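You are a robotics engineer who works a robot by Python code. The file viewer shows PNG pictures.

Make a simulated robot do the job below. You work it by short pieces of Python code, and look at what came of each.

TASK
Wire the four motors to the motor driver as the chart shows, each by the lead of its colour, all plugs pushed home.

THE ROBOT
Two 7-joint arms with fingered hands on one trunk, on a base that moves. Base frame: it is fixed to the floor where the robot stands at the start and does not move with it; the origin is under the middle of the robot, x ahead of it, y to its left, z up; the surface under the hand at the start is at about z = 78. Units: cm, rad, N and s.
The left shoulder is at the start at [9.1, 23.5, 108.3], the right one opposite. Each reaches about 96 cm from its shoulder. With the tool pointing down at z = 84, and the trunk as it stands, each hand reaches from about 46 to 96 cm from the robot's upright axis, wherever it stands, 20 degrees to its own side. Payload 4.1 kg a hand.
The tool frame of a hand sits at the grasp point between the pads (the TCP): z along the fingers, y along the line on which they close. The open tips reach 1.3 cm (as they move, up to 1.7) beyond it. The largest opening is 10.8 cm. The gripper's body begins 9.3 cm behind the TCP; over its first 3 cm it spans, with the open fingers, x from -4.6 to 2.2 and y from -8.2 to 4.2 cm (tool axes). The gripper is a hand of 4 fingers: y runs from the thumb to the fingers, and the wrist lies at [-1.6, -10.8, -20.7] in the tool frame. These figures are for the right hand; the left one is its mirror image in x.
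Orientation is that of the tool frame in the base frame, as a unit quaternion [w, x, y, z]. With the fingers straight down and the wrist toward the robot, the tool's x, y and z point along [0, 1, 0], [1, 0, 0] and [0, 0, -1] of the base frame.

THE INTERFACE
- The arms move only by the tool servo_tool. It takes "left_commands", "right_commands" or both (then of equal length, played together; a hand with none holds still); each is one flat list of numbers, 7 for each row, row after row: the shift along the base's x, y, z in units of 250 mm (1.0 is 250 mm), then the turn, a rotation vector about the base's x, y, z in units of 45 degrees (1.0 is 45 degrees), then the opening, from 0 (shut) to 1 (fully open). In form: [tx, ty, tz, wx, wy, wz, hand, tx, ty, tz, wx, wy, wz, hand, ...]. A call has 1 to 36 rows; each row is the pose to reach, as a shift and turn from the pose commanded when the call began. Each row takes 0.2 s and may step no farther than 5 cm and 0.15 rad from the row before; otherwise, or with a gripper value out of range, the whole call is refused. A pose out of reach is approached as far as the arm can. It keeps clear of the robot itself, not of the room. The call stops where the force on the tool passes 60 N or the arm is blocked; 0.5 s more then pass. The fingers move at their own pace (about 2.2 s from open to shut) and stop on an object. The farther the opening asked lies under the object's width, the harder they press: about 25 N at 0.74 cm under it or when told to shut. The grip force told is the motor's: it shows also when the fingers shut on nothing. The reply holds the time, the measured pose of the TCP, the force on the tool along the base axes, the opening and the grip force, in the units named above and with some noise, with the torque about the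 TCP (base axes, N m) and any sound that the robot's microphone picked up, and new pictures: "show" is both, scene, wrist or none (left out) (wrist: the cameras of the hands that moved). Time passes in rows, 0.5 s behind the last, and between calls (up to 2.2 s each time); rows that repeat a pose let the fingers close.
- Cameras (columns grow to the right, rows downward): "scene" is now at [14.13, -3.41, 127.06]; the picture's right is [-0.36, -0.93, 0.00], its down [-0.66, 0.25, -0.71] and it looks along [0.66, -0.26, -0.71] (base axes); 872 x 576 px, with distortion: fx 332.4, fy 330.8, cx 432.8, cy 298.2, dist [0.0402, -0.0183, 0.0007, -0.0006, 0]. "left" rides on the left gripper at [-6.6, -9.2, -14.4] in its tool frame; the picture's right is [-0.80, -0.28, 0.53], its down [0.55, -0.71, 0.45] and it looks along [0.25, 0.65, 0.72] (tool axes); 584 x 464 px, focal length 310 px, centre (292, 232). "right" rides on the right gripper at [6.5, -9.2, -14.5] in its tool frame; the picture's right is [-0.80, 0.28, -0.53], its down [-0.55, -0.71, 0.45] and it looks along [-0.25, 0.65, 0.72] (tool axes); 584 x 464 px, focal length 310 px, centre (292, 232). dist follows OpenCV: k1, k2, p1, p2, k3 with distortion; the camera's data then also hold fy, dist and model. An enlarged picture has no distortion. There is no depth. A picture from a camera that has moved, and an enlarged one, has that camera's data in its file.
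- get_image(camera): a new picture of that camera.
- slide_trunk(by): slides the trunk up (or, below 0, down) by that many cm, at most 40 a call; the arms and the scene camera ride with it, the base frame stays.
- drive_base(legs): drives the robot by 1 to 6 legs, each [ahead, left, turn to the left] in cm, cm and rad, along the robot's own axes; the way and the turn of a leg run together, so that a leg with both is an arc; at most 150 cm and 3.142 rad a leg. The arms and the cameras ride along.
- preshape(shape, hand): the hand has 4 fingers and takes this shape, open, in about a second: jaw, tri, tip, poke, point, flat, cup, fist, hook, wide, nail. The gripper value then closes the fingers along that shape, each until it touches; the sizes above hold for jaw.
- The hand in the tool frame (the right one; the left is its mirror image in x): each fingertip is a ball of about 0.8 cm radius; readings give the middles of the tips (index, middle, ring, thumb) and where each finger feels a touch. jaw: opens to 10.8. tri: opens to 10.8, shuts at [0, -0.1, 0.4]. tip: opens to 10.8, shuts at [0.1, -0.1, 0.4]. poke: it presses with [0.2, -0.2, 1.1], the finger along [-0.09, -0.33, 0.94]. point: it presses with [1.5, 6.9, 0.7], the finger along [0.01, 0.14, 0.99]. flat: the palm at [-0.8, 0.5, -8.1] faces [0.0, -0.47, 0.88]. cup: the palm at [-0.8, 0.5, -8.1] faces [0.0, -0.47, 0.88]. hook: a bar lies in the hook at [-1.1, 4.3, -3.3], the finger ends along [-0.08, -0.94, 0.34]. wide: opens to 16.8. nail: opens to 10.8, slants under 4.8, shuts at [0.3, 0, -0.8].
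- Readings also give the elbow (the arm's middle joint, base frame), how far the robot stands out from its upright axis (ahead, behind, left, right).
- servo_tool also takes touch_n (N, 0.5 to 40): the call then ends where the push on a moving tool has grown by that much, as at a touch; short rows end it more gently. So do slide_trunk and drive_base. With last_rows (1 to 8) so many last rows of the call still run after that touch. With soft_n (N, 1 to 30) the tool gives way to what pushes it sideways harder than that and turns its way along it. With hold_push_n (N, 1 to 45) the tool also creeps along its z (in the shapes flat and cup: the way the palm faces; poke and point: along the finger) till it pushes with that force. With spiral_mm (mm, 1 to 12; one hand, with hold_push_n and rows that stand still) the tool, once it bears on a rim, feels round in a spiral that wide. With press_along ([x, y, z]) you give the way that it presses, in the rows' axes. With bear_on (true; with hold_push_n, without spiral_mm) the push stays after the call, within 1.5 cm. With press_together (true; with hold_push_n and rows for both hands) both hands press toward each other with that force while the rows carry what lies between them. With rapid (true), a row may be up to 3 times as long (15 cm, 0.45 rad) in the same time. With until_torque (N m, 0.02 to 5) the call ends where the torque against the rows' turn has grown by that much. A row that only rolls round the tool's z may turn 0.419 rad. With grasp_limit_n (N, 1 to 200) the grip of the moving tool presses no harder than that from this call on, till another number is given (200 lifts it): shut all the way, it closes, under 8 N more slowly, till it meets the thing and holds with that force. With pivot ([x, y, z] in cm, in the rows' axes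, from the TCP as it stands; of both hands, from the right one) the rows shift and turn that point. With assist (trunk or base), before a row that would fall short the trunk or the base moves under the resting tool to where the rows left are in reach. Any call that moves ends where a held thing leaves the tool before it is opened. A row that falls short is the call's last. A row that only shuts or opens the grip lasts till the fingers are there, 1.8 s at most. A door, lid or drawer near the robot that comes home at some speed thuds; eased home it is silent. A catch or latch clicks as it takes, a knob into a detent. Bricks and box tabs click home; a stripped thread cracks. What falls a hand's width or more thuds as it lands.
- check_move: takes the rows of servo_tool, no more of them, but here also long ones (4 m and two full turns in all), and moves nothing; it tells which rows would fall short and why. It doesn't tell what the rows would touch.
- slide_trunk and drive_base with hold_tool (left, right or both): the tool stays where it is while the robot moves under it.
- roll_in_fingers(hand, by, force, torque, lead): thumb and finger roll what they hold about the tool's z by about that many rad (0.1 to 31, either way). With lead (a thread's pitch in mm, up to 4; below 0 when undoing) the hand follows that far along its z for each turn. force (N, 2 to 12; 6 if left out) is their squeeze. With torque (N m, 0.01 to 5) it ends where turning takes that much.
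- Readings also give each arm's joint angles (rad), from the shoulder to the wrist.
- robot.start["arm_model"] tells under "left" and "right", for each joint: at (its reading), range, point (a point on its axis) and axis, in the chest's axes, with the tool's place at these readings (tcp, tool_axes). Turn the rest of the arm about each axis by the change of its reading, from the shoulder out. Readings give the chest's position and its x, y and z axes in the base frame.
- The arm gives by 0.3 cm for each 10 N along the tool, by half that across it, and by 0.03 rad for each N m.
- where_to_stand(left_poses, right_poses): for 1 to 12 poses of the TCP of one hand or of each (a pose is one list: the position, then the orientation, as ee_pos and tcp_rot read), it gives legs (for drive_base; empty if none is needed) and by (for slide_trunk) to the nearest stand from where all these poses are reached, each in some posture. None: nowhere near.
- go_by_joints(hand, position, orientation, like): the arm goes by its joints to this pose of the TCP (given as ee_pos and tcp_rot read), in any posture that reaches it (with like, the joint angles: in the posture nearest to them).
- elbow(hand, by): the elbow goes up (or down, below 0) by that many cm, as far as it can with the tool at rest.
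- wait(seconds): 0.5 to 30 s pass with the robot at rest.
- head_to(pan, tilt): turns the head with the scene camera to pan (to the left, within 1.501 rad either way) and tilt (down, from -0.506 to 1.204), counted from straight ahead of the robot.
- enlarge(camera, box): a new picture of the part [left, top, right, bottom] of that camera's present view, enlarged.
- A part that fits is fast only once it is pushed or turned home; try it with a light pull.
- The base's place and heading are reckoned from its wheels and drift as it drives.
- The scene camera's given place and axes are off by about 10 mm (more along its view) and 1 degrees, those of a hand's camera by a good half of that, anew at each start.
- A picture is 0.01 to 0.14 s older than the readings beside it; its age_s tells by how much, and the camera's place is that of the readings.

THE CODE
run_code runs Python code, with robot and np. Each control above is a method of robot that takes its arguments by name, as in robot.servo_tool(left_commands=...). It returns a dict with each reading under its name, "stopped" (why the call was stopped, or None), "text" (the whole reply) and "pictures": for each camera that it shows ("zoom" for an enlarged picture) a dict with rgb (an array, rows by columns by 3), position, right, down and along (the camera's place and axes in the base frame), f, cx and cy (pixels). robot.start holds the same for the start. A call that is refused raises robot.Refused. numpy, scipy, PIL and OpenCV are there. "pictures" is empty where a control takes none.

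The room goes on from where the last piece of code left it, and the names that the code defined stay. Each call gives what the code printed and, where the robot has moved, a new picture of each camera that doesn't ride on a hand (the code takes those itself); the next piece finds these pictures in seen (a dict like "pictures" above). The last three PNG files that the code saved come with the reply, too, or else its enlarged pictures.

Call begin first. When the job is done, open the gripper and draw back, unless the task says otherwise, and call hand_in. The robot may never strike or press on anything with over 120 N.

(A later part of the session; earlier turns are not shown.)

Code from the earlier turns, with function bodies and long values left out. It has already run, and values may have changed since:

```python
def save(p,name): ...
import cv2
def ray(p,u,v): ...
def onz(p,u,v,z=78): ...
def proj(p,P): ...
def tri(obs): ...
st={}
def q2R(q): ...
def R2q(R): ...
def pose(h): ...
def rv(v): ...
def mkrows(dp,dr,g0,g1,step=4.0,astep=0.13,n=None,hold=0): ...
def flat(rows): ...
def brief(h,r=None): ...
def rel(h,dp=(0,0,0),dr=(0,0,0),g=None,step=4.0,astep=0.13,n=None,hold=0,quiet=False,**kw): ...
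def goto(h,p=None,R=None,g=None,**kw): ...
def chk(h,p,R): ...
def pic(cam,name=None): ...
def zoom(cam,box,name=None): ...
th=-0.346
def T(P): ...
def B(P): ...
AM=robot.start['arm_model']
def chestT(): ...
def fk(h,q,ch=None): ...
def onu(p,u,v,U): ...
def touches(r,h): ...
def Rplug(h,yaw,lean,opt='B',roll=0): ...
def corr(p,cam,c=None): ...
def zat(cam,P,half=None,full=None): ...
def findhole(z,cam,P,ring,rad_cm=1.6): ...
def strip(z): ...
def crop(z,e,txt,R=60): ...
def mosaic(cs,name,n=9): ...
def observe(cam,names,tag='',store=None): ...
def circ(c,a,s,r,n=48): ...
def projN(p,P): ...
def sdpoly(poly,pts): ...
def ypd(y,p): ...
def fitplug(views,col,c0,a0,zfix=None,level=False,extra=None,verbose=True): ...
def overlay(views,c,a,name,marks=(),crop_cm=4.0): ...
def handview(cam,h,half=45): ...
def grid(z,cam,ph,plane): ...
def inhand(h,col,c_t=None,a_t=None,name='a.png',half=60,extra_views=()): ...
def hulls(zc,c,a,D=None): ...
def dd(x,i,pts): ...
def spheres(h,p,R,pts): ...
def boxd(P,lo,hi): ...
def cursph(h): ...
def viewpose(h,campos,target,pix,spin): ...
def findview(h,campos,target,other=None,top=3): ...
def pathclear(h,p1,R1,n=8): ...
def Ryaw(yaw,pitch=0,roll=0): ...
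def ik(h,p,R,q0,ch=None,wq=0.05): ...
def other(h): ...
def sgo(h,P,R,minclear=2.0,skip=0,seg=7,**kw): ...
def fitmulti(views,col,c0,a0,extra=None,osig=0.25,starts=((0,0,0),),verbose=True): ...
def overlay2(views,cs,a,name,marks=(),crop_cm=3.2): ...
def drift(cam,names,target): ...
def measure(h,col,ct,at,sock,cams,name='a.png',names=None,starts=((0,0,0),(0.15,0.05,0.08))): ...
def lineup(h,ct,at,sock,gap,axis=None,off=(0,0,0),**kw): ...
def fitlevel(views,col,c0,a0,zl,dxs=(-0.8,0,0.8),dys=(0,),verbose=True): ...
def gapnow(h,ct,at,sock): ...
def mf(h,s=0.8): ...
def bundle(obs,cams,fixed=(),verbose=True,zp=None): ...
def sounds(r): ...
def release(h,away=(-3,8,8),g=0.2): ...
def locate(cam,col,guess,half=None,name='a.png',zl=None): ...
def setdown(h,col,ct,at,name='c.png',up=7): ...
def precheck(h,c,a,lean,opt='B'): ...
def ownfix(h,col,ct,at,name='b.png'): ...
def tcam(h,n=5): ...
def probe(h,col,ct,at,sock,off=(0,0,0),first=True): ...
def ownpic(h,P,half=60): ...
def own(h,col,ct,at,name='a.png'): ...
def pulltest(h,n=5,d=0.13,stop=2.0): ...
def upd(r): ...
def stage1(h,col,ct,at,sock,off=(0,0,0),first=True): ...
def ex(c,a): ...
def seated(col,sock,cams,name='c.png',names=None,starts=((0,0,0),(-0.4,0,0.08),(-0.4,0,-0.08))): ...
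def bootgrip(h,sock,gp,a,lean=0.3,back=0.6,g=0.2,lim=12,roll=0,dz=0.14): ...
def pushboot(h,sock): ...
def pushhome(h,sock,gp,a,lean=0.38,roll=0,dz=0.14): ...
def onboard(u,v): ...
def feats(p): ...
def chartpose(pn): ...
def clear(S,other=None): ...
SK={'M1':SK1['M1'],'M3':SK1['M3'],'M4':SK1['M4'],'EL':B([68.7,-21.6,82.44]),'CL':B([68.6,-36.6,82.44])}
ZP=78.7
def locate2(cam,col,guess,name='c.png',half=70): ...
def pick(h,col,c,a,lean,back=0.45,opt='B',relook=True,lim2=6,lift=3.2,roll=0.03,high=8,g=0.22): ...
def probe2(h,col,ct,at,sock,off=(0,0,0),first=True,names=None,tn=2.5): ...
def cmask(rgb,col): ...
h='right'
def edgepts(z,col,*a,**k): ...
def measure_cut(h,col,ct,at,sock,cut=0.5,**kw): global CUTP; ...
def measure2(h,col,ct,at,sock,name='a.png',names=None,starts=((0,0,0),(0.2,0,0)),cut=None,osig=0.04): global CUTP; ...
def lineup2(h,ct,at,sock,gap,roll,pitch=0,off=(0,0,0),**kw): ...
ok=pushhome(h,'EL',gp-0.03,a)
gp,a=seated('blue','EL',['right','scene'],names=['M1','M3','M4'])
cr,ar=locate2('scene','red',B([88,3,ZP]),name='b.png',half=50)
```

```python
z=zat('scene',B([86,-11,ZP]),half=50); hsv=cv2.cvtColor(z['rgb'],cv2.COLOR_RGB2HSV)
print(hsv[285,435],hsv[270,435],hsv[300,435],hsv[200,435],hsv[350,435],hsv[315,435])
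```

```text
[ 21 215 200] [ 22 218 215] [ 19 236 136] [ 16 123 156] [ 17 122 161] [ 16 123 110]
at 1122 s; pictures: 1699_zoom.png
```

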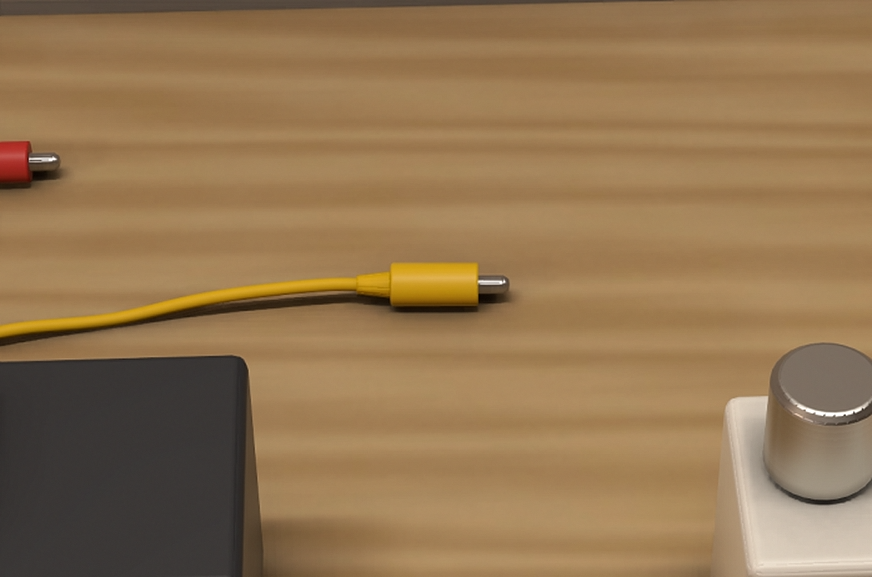

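```python
YS=165
def cmask(rgb,col):
    h=cv2.cvtColor(cv2.GaussianBlur(np.asarray(rgb,np.uint8),(0,0),1.0),cv2.COLOR_RGB2HSV).astype(int); H,S,V=h[...,0],h[...,1],h[...,2]
    if col=='yellow': m=(H>=15)&(H<=32)&((S>185)|((S>YS)&(H>=20)))&(V>32)
    if col=='red': m=((H<=6)|(H>=172))&(S>150)&(V>25)
    if col=='green': m=(H>=40)&(H<=90)&(S>80)&(V>15)
    if col=='blue': m=(H>=98)&(H<=130)&(S>55)&(V>12)
    return cv2.morphologyEx(cv2.morphologyEx(m.astype(np.uint8),cv2.MORPH_OPEN,np.ones((3,3),np.uint8)),cv2.MORPH_CLOSE,np.ones((5,5),np.uint8))
cy,ay=locate2('scene','yellow',B([86,-11,ZP]),name='a.png',half=50)
print(precheck('right',cy,ay,0.0),precheck('right',cr,ar,0.0))
```

```text
plug [ 86.2   -10.851  78.7  ] yaw -1.639
every row is in reach margin 0.78 [-0.8  0.7  0.7  2.2  4.6  0.9  4.2 11.   2.   5.5  7.2 10.3 13.7 13.9 25.5 30.9]
right hand would fall short: row 13 (row 13: the arm is stretched; short by 1.9 cm and 0.07 rad; the last pose is in reach with the trunk moved by -10.0 cm; with assist the robot looks for a place from which the rows are in reach) margin 0.23 [-0.8  0.7  0.7  2.2  3.2  6.5  5.1 11.   4.4  6.   8.5 12.7 17.3 18.7 28.2 32.6]
True False
at 1122 s; pictures: scene, a.png
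```

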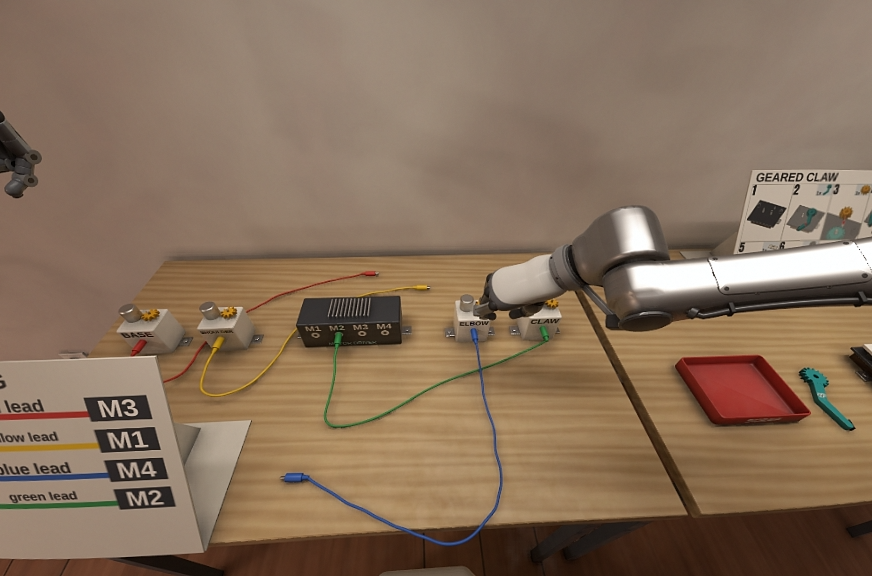

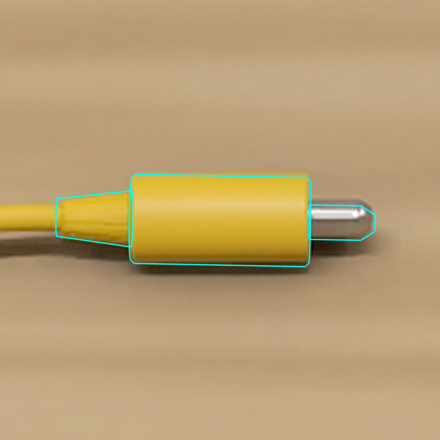

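```python
print(st['robot x, y, heading'],st['trunk travel left (down, up)'],st['stands out'])
c0_,Rc0=chestT(); print(T(c0_))
def family(h,P,R,ch,q0,n=7):
    out=[]
    for d in np.linspace(-0.9,0.9,n):
        q=np.array(q0,float); q[0]+=d*0.6; q[1]+=d*0.5; q[2]-=d
        q,e,m,pts=ik(h,P,R,q,ch)
        if e<0.3: out.append((round(T(pts[3])[2]),round(T(pts[3])[1]),round(m,2),round(clear(spheres(h,P,R,pts))[5:].min(),1)))
    return sorted(set(out))
for (u,v,z) in [(9.6,-10,118),(9.6,-10,124),(10,4,118),(10,4,124),(10,10,118),(10,10,124)]:
    ch=(B([u,v,z]),Rc0); print((u,v,z))
    print('  L M1 ins',family('left',B([66.5,11.85,82]),Rplug('left',0,0.25,roll=-0.25),ch,st['left_joint angles']))
    print('  L M1 push',family('left',B([65.5,11.85,81.8]),Rplug('left',0,0.38,roll=0),ch,st['left_joint angles']))
    print('  L pick',family('left',B([60,10,78.2]),Rplug('left',0,0.3,roll=0),ch,st['left_joint angles']))
    print('  R red',family('right',B([92.3,3,78.2]),Rplug('right',-1.56,0),ch,st['right_joint angles']))
```

```text
[5.04, -12.26, -0.339] [-68.9, 25.1] [58.9, 28.9, 67.0, 62.5]
[  9.594  -9.776 118.21 ]
(9.6, -10, 118)
  L M1 ins [(107, 46, np.float64(0.57), np.float64(-4.9)), (110, 46, np.float64(0.58), np.float64(-4.4)), (112, 46, np.float64(0.58), np.float64(-2.8)), (114, 46, np.float64(0.59), np.float64(-1.7)), (116, 46, np.float64(0.59), np.float64(-1.4)), (117, 45, np.float64(0.56), np.float64(-0.8)), (127, 39, np.float64(0.12), np.float64(2.1))]
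  L M1 push [(111, 46, np.float64(0.38), np.float64(-4.6)), (114, 46, np.float64(0.38), np.float64(-3.2)), (117, 46, np.float64(0.38), np.float64(-2.1)), (119, 45, np.float64(0.39), np.float64(-1.3)), (120, 45, np.float64(0.39), np.float64(-0.8)), (121, 44, np.float64(0.4), np.float64(-0.5)), (132, 34, np.float64(0.1), np.float64(2.6))]
  L pick [(108, 47, np.float64(0.3), np.float64(-5.5)), (111, 46, np.float64(0.31), np.float64(-5.5)), (114, 46, np.float64(0.31), np.float64(-5.5)), (115, 46, np.float64(0.32), np.float64(-5.4)), (116, 45, np.float64(0.33), np.float64(-5.0)), (130, 32, np.float64(0.09), np.float64(-1.3)), (131, 32, np.float64(0.08), np.float64(-1.3))]
  R red []
(9.6, -10, 124)
  L M1 ins [(109, 44, np.float64(0.68), np.float64(-4.6)), (112, 45, np.float64(0.68), np.float64(-3.2)), (114, 45, np.float64(0.68), np.float64(-2.1)), (116, 45, np.float64(0.69), np.float64(-1.6)), (119, 44, np.float64(0.6), np.float64(-0.5)), (127, 39, np.float64(0.21), np.float64(2.1)), (128, 38, np.float64(0.18), np.float64(2.1))]
  L M1 push [(113, 45, np.float64(0.48), np.float64(-3.9)), (116, 45, np.float64(0.48), np.float64(-2.5)), (118, 45, np.float64(0.48), np.float64(-1.6)), (120, 45, np.float64(0.49), np.float64(-0.9)), (133, 33, np.float64(0.11), np.float64(2.6)), (133, 33, np.float64(0.12), np.float64(2.6)), (133, 33, np.float64(0.13), np.float64(2.6))]
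  L pick [(111, 45, np.float64(0.42), np.float64(-5.5)), (113, 45, np.float64(0.42), np.float64(-5.5)), (115, 45, np.float64(0.43), np.float64(-5.5)), (116, 45, np.float64(0.44), np.float64(-5.0)), (131, 31, np.float64(0.1), np.float64(-1.3)), (131, 31, np.float64(0.11), np.float64(-1.3))]
  R red []
(10, 4, 118)
  L M1 ins [(105, 54, np.float64(0.48), np.float64(-5.5)), (109, 54, np.float64(0.48), np.float64(-4.0)), (112, 54, np.float64(0.48), np.float64(-2.1)), (114, 53, np.float64(0.48), np.float64(-0.7)), (125, 46, np.float64(0.43), np.float64(2.1)), (126, 46, np.float64(0.4), np.float64(2.1)), (126, 46, np.float64(0.41), np.float64(2.1))]
  L M1 push [(104, 53, np.float64(0.38), np.float64(-6.0)), (107, 53, np.float64(0.38), np.float64(-5.8)), (110, 53, np.float64(0.39), np.float64(-3.4)), (112, 53, np.float64(0.39), np.float64(-1.9)), (134, 31, np.float64(0.1), np.float64(2.6)), (134, 31, np.float64(0.11), np.float64(2.6))]
  L pick [(101, 52, np.float64(0.33), np.float64(-6.8)), (104, 52, np.float64(0.33), np.float64(-6.1)), (106, 52, np.float64(0.34), np.float64(-6.8)), (108, 52, np.float64(0.34), np.float64(-5.5)), (132, 28, np.float64(0.1), np.float64(-1.3)), (132, 29, np.float64(0.11), np.float64(-1.3))]
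  R red [(101, -17, np.float64(0.57), np.float64(4.4)), (103, -18, np.float64(0.62), np.float64(4.4)), (105, -19, np.float64(0.65), np.float64(4.4)), (107, -19, np.float64(0.68), np.float64(4.4)), (109, -19, np.float64(0.7), np.float64(4.4)), (111, -19, np.float64(0.7), np.float64(4.4)), (113, -18, np.float64(0.66), np.float64(4.4))]
(10, 4, 124)
  L M1 ins [(108, 53, np.float64(0.59), np.float64(-5.5)), (112, 53, np.float64(0.59), np.float64(-2.8)), (115, 53, np.float64(0.59), np.float64(-0.7)), (116, 52, np.float64(0.59), np.float64(0.4)), (126, 46, np.float64(0.44), np.float64(2.1)), (126, 46, np.float64(0.48), np.float64(2.1)), (127, 45, np.float64(0.41), np.float64(2.1))]
  L M1 push [(107, 52, np.float64(0.49), np.float64(-5.5)), (109, 52, np.float64(0.49), np.float64(-4.0)), (111, 52, np.float64(0.5), np.float64(-2.7)), (113, 52, np.float64(0.5), np.float64(-1.5)), (135, 31, np.float64(0.1), np.float64(2.6)), (135, 31, np.float64(0.11), np.float64(2.6))]
  L pick [(104, 51, np.float64(0.45), np.float64(-5.5)), (106, 51, np.float64(0.45), np.float64(-5.5)), (108, 51, np.float64(0.46), np.float64(-5.5)), (109, 51, np.float64(0.47), np.float64(-4.9)), (132, 28, np.float64(0.1), np.float64(-1.3)), (132, 28, np.float64(0.11), np.float64(-1.3)), (132, 29, np.float64(0.11), np.float64(-1.3))]
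  R red [(106, -13, np.float64(0.48), np.float64(4.4)), (107, -14, np.float64(0.51), np.float64(4.4)), (108, -15, np.float64(0.55), np.float64(4.4)), (110, -15, np.float64(0.57), np.float64(4.4)), (111, -15, np.float64(0.58), np.float64(4.4)), (113, -15, np.float64(0.59), np.float64(4.4)), (114, -15, np.float64(0.58), np.float64(4.4))]
(10, 10, 118)
  L M1 ins [(103, 56, np.float64(0.51), np.float64(-7.4)), (106, 57, np.float64(0.51), np.float64(-7.4)), (108, 57, np.float64(0.51), np.float64(-5.0)), (110, 56, np.float64(0.52), np.float64(-3.3)), (127, 45, np.float64(0.36), np.float64(2.1)), (128, 44, np.float64(0.34), np.float64(2.1))]
  L M1 push [(102, 54, np.float64(0.43), np.float64(-8.0)), (105, 55, np.float64(0.43), np.float64(-7.7)), (108, 55, np.float64(0.43), np.float64(-5.2)), (110, 54, np.float64(0.44), np.float64(-3.1)), (134, 30, np.float64(0.11), np.float64(2.6)), (135, 30, np.float64(0.11), np.float64(2.6))]
  L pick [(99, 53, np.float64(0.39), np.float64(-8.0)), (102, 54, np.float64(0.39), np.float64(-8.0)), (104, 54, np.float64(0.39), np.float64(-8.0)), (106, 53, np.float64(0.4), np.float64(-6.7)), (132, 27, np.float64(0.11), np.float64(-1.3)), (132, 27, np.float64(0.12), np.float64(-1.3))]
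  R red [(100, -16, np.float64(0.69), np.float64(4.4)), (102, -17, np.float64(0.74), np.float64(4.4)), (104, -18, np.float64(0.78), np.float64(4.4)), (106, -18, np.float64(0.82), np.float64(4.4)), (109, -18, np.float64(0.84), np.float64(4.4)), (111, -18, np.float64(0.84), np.float64(4.4)), (113, -17, np.float64(0.71), np.float64(4.4))]
(10, 10, 124)
  L M1 ins [(106, 55, np.float64(0.62), np.float64(-6.3)), (108, 55, np.float64(0.62), np.float64(-4.6)), (110, 55, np.float64(0.62), np.float64(-2.7)), (112, 55, np.float64(0.63), np.float64(-1.4)), (128, 44, np.float64(0.36), np.float64(2.1)), (128, 44, np.float64(0.37), np.float64(2.1)), (128, 45, np.float64(0.39), np.float64(2.1))]
  L M1 push [(105, 53, np.float64(0.54), np.float64(-7.3)), (107, 54, np.float64(0.54), np.float64(-5.7)), (109, 54, np.float64(0.54), np.float64(-3.6)), (111, 53, np.float64(0.55), np.float64(-1.9)), (135, 30, np.float64(0.11), np.float64(2.6))]
  L pick [(102, 52, np.float64(0.51), np.float64(-5.7)), (104, 53, np.float64(0.51), np.float64(-7.1)), (106, 53, np.float64(0.52), np.float64(-6.9)), (108, 53, np.float64(0.52), np.float64(-5.2)), (132, 27, np.float64(0.11), np.float64(-1.3)), (132, 27, np.float64(0.12), np.float64(-1.3))]
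  R red [(104, -13, np.float64(0.6), np.float64(4.4)), (106, -14, np.float64(0.65), np.float64(4.4)), (107, -15, np.float64(0.69), np.float64(4.4)), (109, -16, np.float64(0.72), np.float64(4.4)), (111, -16, np.float64(0.73), np.float64(4.4)), (113, -15, np.float64(0.74), np.float64(4.4)), (114, -15, np.float64(0.69), np.float64(4.4))]
at 1122 s; pictures: none, as the robot has not moved
```

```python
h='right'
r=sgo(h,B([66,-24,102]),Rplug(h,-0.3,0.2),skip=3); print(r is not None)
if r is not None:
    r=sgo(h,B([76,-22,102]),Rplug(h,-1.4,0.0)); print(r is not None)
print(T(pose(h)[0]),T(st['right_elbow']),st['right_joint angles'],clear(cursph('right')).round(1),clear(cursph('left')).round(1))
```

```text
True
True
[ 76.003 -22.051 102.02 ] [ 49.258 -55.961 124.15 ] [1.456, 1.026, -1.393, 2.07, 0.972, -1.208, 1.344] [12.2 13.8 13.7 15.2 18.7 22.5 28.1 33.6 25.8 29.4 30.6 32.4 34.9 35.  37.9 37.4] [16.3 19.1 16.4 19.3 22.2 24.8 29.9 37.1 27.4 29.2 27.8 28.1 29.8 29.4 28.5 26.6]
at 1128 s; pictures: scene
```

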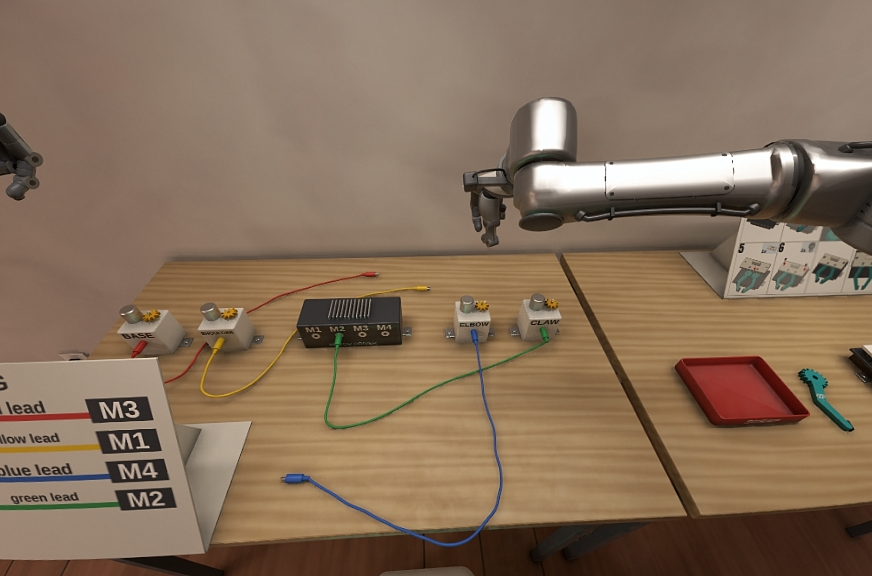

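```python
r=upd(robot.drive_base(legs=[[0.4,14,0]])); print(r['stopped'],st['robot x, y, heading'],T(chestT()[0]))
upd(robot.wait(seconds=0.5))
SK2=dict(SK); OBS=[]; crops=[]
p=observe('scene',['M1','M3','M4'],'s')
p=observe('right',['M1','M3','M4'],'r')
print(len(OBS))
for cam,n,z,e,tag in OBS:
    zc=corr(z,cam); o,d=ray(zc,*e); t=(82.38-o[2])/d[2]; print(cam,n,T(o+t*d),T(SK[n]))
```

```text
None [10.41, 1.0, -0.328] [  9.881   4.349 118.45 ]
scene s ['M1', 'M3', 'M4']
right r []
3
scene M1 [68.797 11.705 82.38 ] [68.846 11.852 82.364]
scene M3 [68.791  2.079 82.38 ] [68.818  2.197 82.371]
scene M4 [68.79  -2.724 82.38 ] [68.824 -2.607 82.387]
at 1131 s; pictures: scene, 1719_zoom.png, 1721_zoom.png, 1722_zoom.png
```

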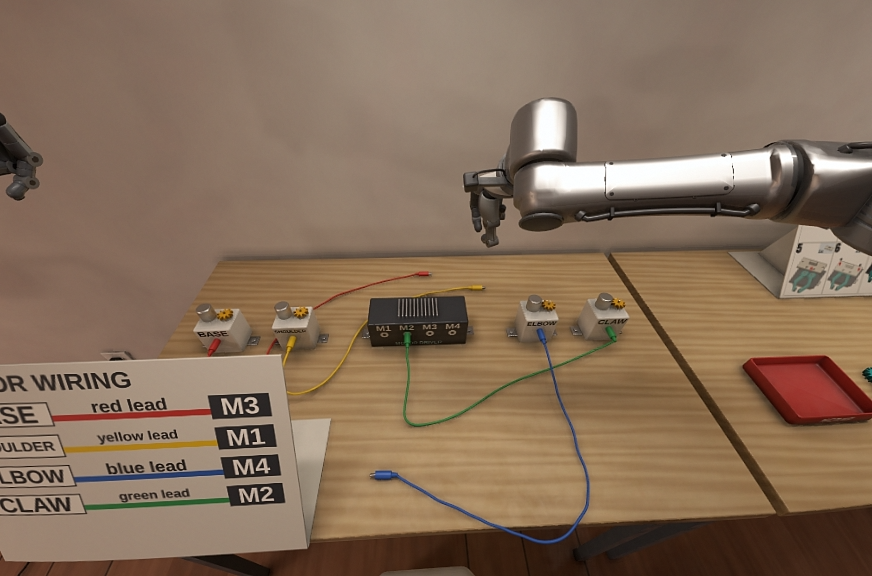

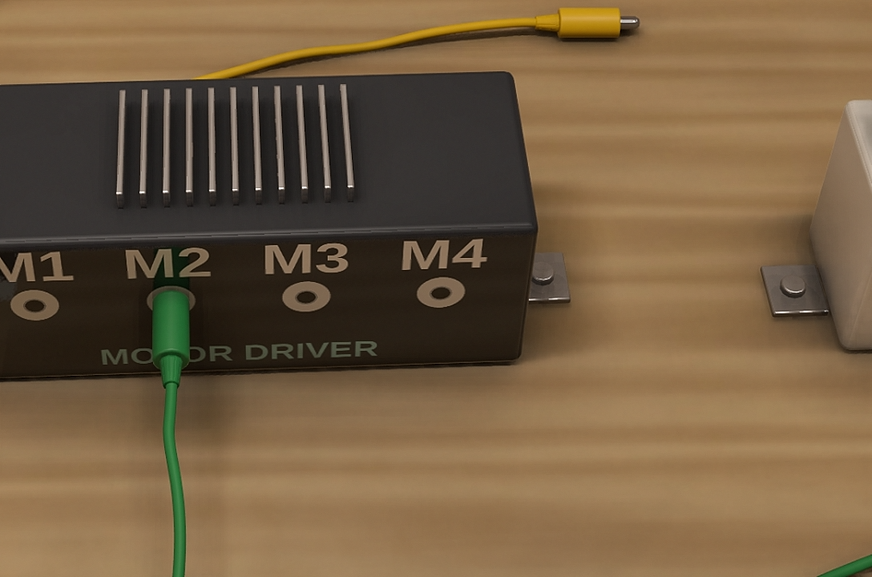

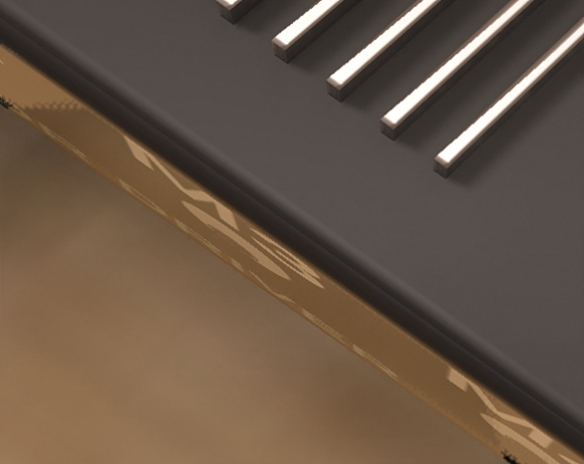

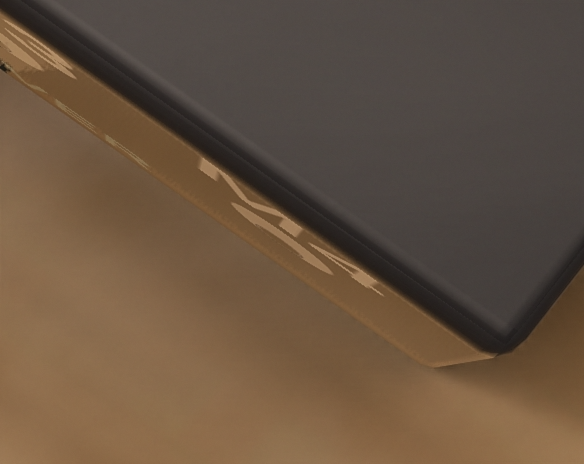

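```python
for cam,n,z,e,tag in OBS:
    o,d=ray(corr(z,cam),*e); SK[n]=o+(82.38-o[2])/d[2]*d
cy,ay=locate2('scene','yellow',B([86,-11,ZP]),name='c.png',half=50)
ok=precheck(h,cy,ay,0.0)
if ok:
    Rp=Rplug(h,np.arctan2(ay[1],ay[0])-th,0.0)
    r=sgo(h,cy+[0,0,12],Rp,skip=0)
    if r is not None:
        ok=pick(h,'yellow',cy,ay,0.0,back=0.45,lim2=10,high=8); print(ok)
```

```text
plug [ 86.22  -10.895  78.7  ] yaw -1.602
every row is in reach margin 1.04 [-0.8  0.7  0.7  2.2  4.7  0.9  4.1 11.   2.   6.2  9.  13.3 17.4 18.2 28.4 32.4]
plug [ 86.43 -10.5   78.7 ] yaw -1.614 pitch 0.000 score [135.] offs []
  > right_touch: [[0.52, 1.63, 0.11], -, -, [0.5, -1.59, 0.01]]
[ 86.512 -10.365  78.02 ] [ 86.467 -10.251  78.6  ]
right: p=[ 77.88 -39.12  77.99] q=[0.013 0.832 0.555 0.009] F=[0.3 0.  3.4] T=[0.02 0.01 0.01] w=1.08 gf=5.0
  > right_touch: [[0.39, 0.81, -0.37], -, -, [0.1, -0.65, -0.71]]
  > right_touch: [[0.14, 0.74, -0.72], -, -, [0.18, -0.68, -0.76]]
right: p=[ 77.87 -39.01  80.98] q=[0.013 0.831 0.556 0.009] F=[0.4 0.8 0.1] T=[ 0.    0.02 -0.01] w=0.75 gf=9.4
  > right_touch: [[0.21, 0.67, -0.55], -, -, [0.22, -0.59, -0.65]]
True
at 1145 s; pictures: scene, c.png, a.png, b.png
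```

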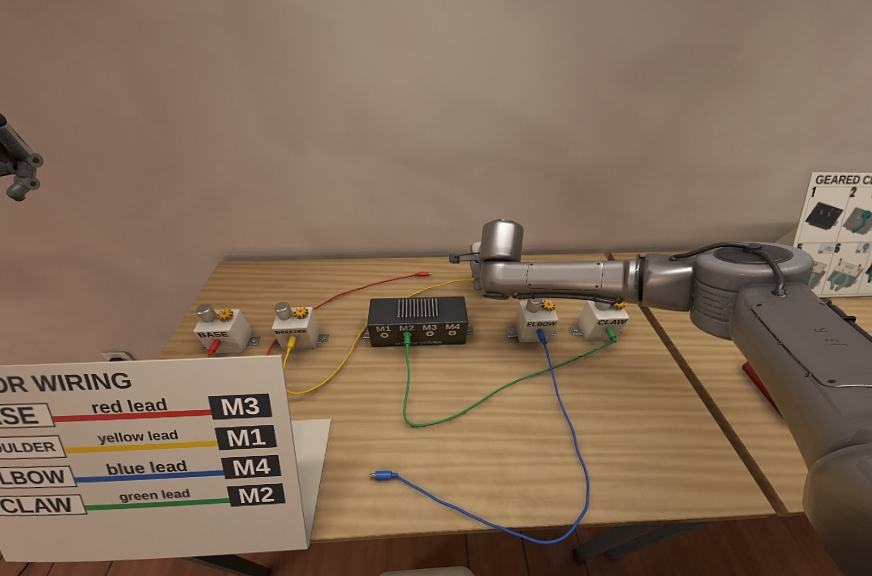

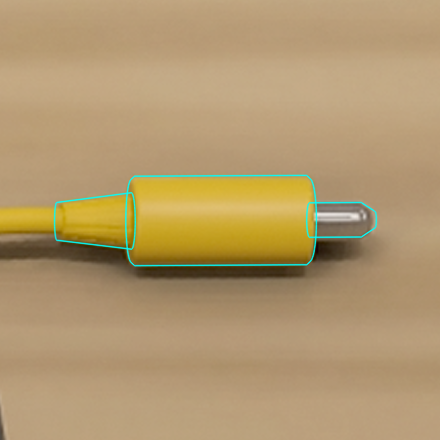

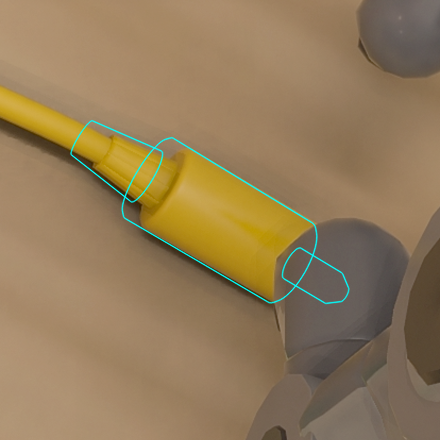

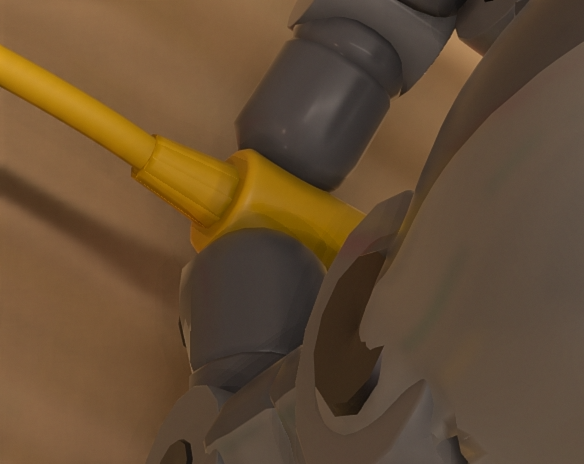

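```python
def carry(h,way,step=1.5,**kw):
    for P,R in way:
        r=sgo(h,B(P),R,step=step,astep=0.07,**kw)
        if r is None: print('failed at',P); return False
        tc=st.get(h+'_touch'); print(np.round(T(pose(h)[0]),1),'F',T(st[h+'_ft_force']).round(1),st[h+'_grip_force'],st[h+'_gripper_width'],tc,'elbow',T(st[h+'_elbow']).round(0))
        if not tc or st[h+'_gripper_width']<0.3: print('LOST?'); return False
    return True
carry(h,[([86,-6,91],Rplug(h,-1.6,0))],skip=3,minclear=0.5)
carry(h,[([80,0,100],Rplug(h,-1.6,0)),([68,0,102],Rplug(h,-1.5,0))])
```

```text
[85.9 -6.1 90.9] F [-0.9 -0.3 -0.8] 10.3 0.82 [[0.18, 0.75, -0.6], None, None, [0.18, -0.62, -0.72]] elbow [ 54. -34. 116.]
[80.2  0.2 99.9] F [ 1.   0.1 -0.5] 10.5 0.78 [[0.22, 0.64, -0.6], None, None, [0.26, -0.65, -0.7]] elbow [ 55. -32. 121.]
[ 68.    0.1 102. ] F [-0.4 -0.1 -0.1] 9.5 0.83 [[0.21, 0.67, -0.66], None, None, [0.24, -0.59, -0.69]] elbow [ 53. -36. 123.]
at 1154 s; pictures: scene
```

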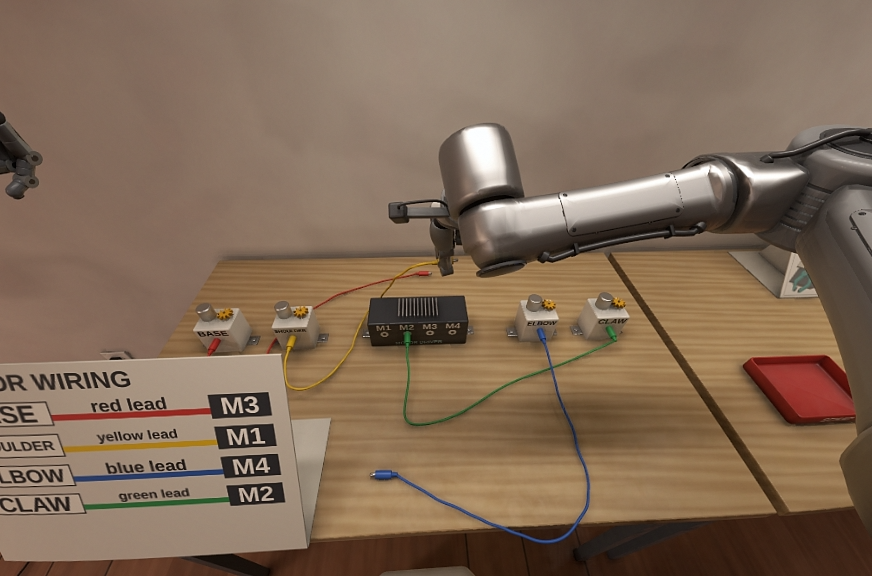

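```python
carry(h,[([60,-5,103],Rplug(h,-1.1,0)),([54,-8,101],Rplug(h,-0.6,0))])
```

```text
[ 60.2  -5.  103. ] F [-0.2  1.3 -0.6] 9.7 0.78 [[0.26, 0.66, -0.61], None, None, [0.26, -0.56, -0.7]] elbow [ 44. -40. 141.]
NOT MOVED [15.4 15.6 15.9 16.1 16.4 16.7 17.1 17.4] right hand would fall short: row 4 (row 4: joint 3, 4 at its end (1 is at the shoulder); short by 1.9 cm and 0.122 rad; another posture of the arm reaches the last pose; with assist the robot looks for a place from which the rows are in reach)
failed at [54, -8, 101]
at 1158 s; pictures: scene
```

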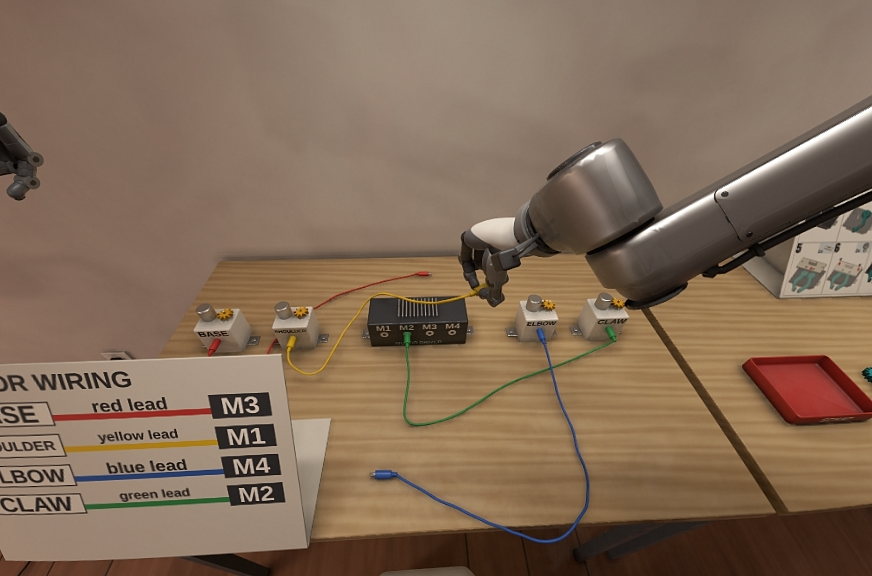

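```python
save(zoom('scene',[260,240,520,412]),'a.png'); save(pic('left'),'b.png'); save(pic('right'),'c.png'); print(st['right_joint angles'],AM['right']['range'])
```

```text
[2.082, 1.138, -2.182, 2.519, 0.7, -0.771, 1.749] [[-1.15192, 2.96706], [-0.40143, 2.56563], [-2.56563, 2.56563], [0.03491, 2.51327], [-2.86234, 2.86234], [-2.00713, 2.00713], [-3.00197, 3.00197]]
at 1158 s; pictures: a.png, b.png, c.png
```

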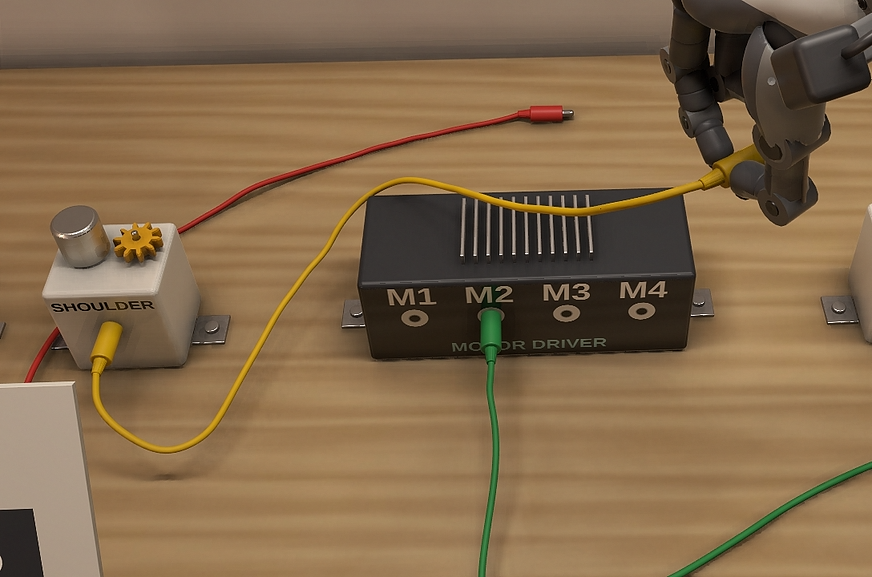

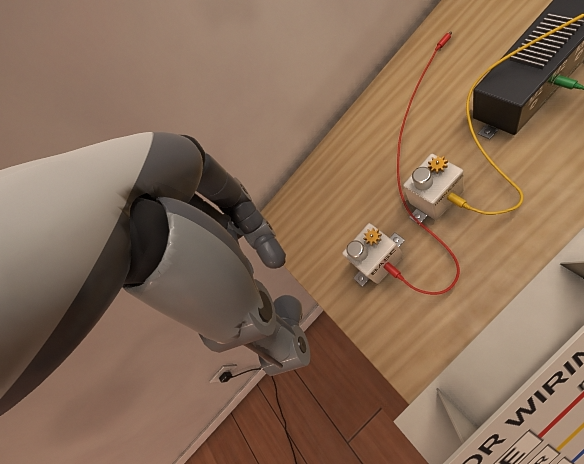

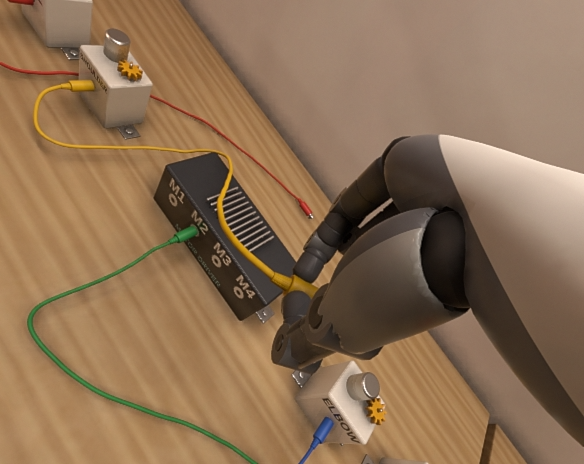

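```python
r=upd(robot.slide_trunk(by=14,hold_tool='right')); print(r['stopped'],T(chestT()[0]),T(pose(h)[0]),st['right_joint angles'],T(st['right_elbow']))
carry(h,[([54,-4,99],Rplug(h,-0.9,0))])
save(pic('right'),'c.png')
```

```text
None [  9.865   4.332 132.41 ] [ 60.197  -5.012 102.95 ] [1.681, 0.995, -2.196, 2.396, 0.255, -0.887, 1.927] [ 49.865 -39.542 142.93 ]
[53.8 -4.1 99. ] F [-0.6 -0.7 -0.8] 9.6 0.76 [[0.29, 0.64, -0.69], None, None, [0.19, -0.65, -0.68]] elbow [ 51. -40. 138.]
at 1163 s; pictures: scene, c.png
```

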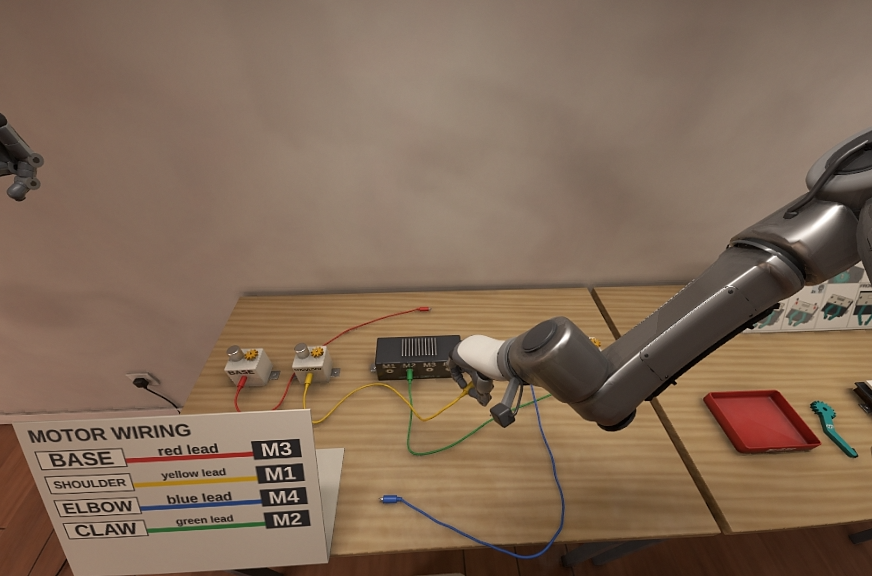

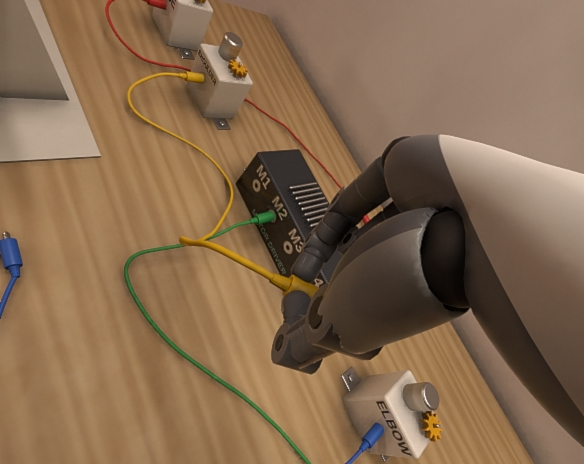

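```python
carry(h,[([52,0,94],Rplug(h,-0.5,0)),([53,6,88],Rplug(h,-0.15,0))])
save(pic('right'),'c.png'); save(pic('left'),'b.png')
```

```text
[52.   0.1 94.1] F [1.1 0.5 0. ] 10.1 0.77 [[0.31, 0.6, -0.66], None, None, [0.25, -0.58, -0.66]] elbow [ 53. -37. 135.]
[53.   6.1 88. ] F [ 0.3 -0.1  0.4] 10.3 0.82 [[0.32, 0.61, -0.63], None, None, [0.2, -0.62, -0.66]] elbow [ 55. -31. 130.]
at 1168 s; pictures: scene, c.png, b.png
```

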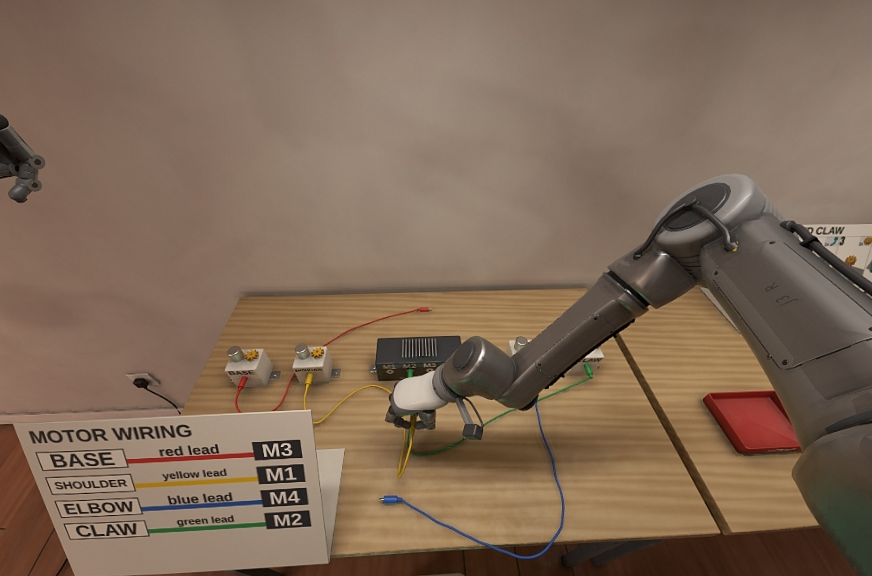

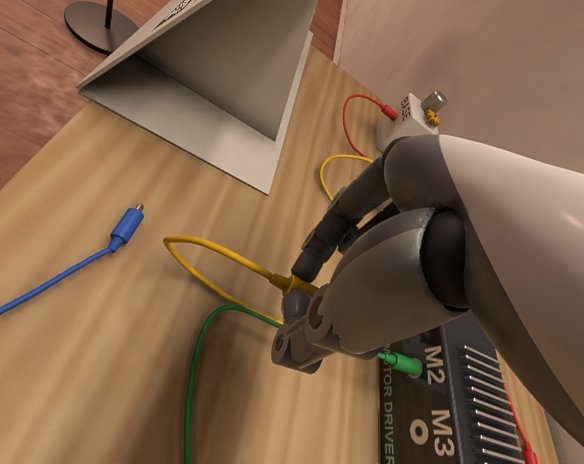

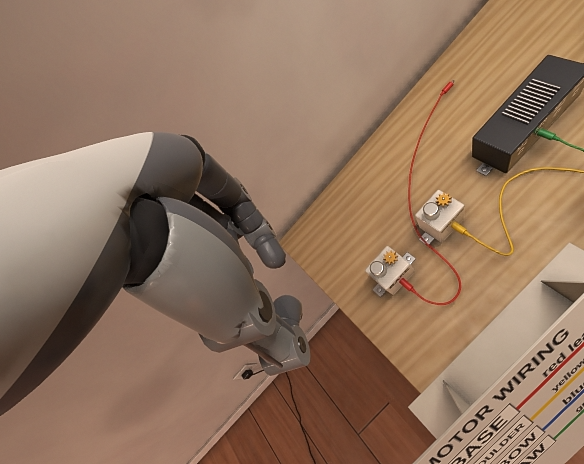

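```python
ct=np.array([-0.65,0.03,-0.55]); at=np.array([-1.,0,0])
carry(h,[([56,11,84.5],Rplug(h,0,0.1))],minclear=1.0)
ct,at=own(h,'yellow',ct,at,name='a.png')
Pp=B([57,13,81.5]); Rp=Rplug(h,0,0.6); q,e,m,pts=ik(h,Pp,Rp,st[h+'_joint angles']); print(chk(h,Pp,Rp).split('\n')[0],m,clear(spheres(h,Pp,Rp,pts)).round(1))
save(pic('right'),'c.png')
```

```text
[55.8 10.8 84.3] F [ 0.4 -0.2 -0.2] 10.3 0.72 [[0.26, 0.57, -0.72], None, None, [0.23, -0.55, -0.67]] elbow [ 56. -25. 128.]
own view: c [-0.557  0.1   -0.215] a [-0.991  0.01  -0.133]
every row is in reach 0.32806923971954616 [ 2.1  3.5  3.5  4.8  5.6  8.6 11.8 17.1  9.6 15.9 21.4 24.4 27.4 27.4 39.  43.3]
at 1169 s; pictures: scene, a.png, c.png
```

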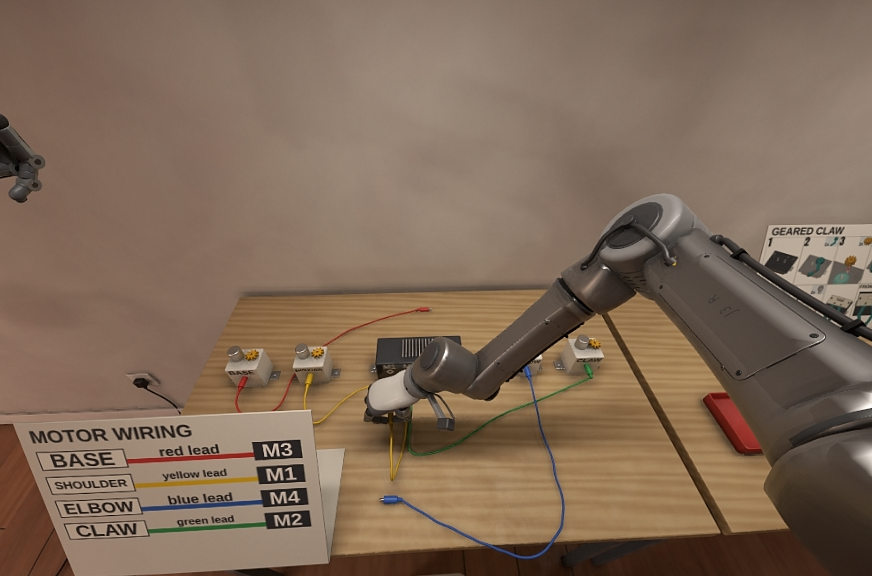

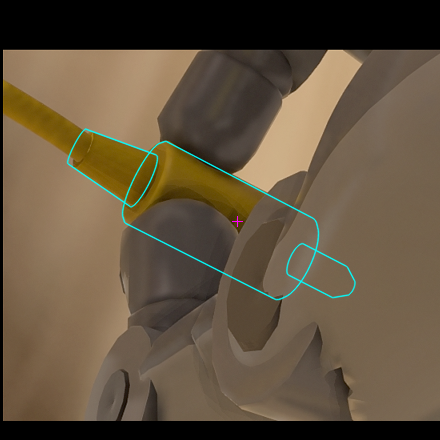

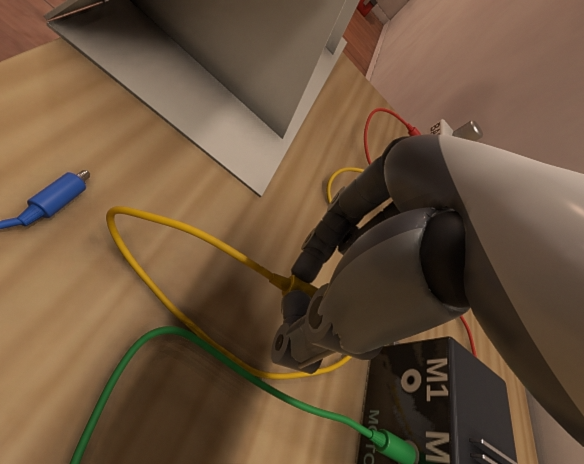

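```python
carry(h,[([57,13.5,82],Rplug(h,0,0.55))],minclear=1.0)
r=rel(h,[0,0,-2.2],step=0.5,touch_n=3,quiet=True); print(T(pose(h)[0]),r['stopped'] is not None)
for i in range(4):
    r=rel(h,[0,0,-0.45],step=0.15,touch_n=3,quiet=True,hold=1); F=mf(h,0.5); print(T(pose(h)[0]),r['stopped'] is not None,F,st[h+'_grip_force'],st[h+'_gripper_width'],st.get(h+'_touch'))
    if F[2]>2.5: break
p_,R_=pose(h); save(ownpic(h,p_+R_@[0,0,-.5]),'a.png')
```

```text
[57.  13.6 81.9] F [-0.2  0.2  0.6] 10.2 0.77 [[0.29, 0.59, -0.71], None, None, [0.15, -0.63, -0.69]] elbow [ 56. -21. 123.]
[56.969 13.702 79.94 ] False
[56.918 13.609 79.33 ] False [0.265 0.563 0.17 ] 10.3 0.86 [[0.31, 0.61, -0.67], None, None, [0.06, -0.61, -0.62]]
[56.846 13.573 78.92 ] False [ 0.48  -0.093  0.18 ] 9.9 0.82 [[0.29, 0.66, -0.62], None, None, [0.16, -0.64, -0.63]]
[57.055 13.553 78.64 ] True [ 0.175 -0.043  1.51 ] 9.6 0.81 [[0.19, 0.59, -0.65], None, None, [0.23, -0.66, -0.6]]
[56.939 13.638 78.53 ] True [0.313 0.134 2.24 ] 10.4 0.78 [[0.13, 0.62, -0.64], None, None, [0.11, -0.62, -0.51]]
at 1181 s; pictures: scene, a.png
```

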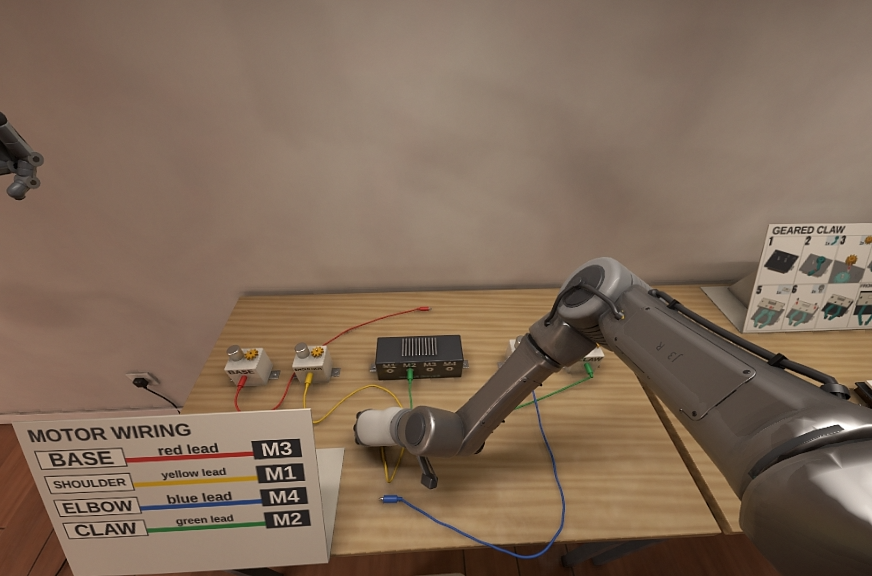

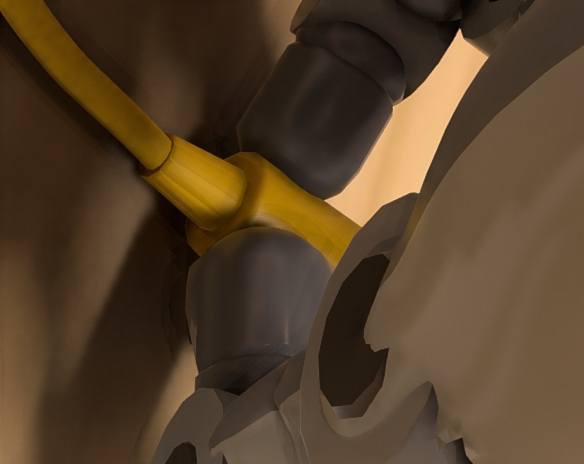

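```python
for i in range(4):
    r=rel(h,[0,0,-0.15],n=2,quiet=True,hold=1); F=mf(h,0.5); print(T(pose(h)[0]),F,st[h+'_grip_force'],st[h+'_gripper_width'],st.get(h+'_touch'))
    if F[2]>6: break
p_,R_=pose(h); save(ownpic(h,p_+R_@[0,0,-.5]),'b.png')
r=rel(h,[0,0,3.5],step=0.7,quiet=True,hold=2); touches(r,h); print(st[h+'_grip_force'])
ct,at=own(h,'yellow',np.array([-0.55,0.05,-0.3]),np.array([-0.96,0,0.28]),name='a.png')
```

```text
[56.967 13.649 78.61 ] [ 1.229 -0.46   4.25 ] 9.9 0.75 [[0.16, 0.6, -0.6], None, None, [0.1, -0.67, -0.61]]
[56.973 13.661 78.56 ] [ 1.031 -0.5    7.41 ] 9.8 0.86 [[0.3, 0.67, -0.69], None, None, [0.1, -0.67, -0.57]]
  > right_touch: [[0.32, 0.57, -0.63], -, -, [0.23, -0.61, -0.56]]
10.3
own view: c [-0.536  0.086 -0.027] a [-1.     0.01   0.015]
at 1186 s; pictures: scene, b.png, a.png
```

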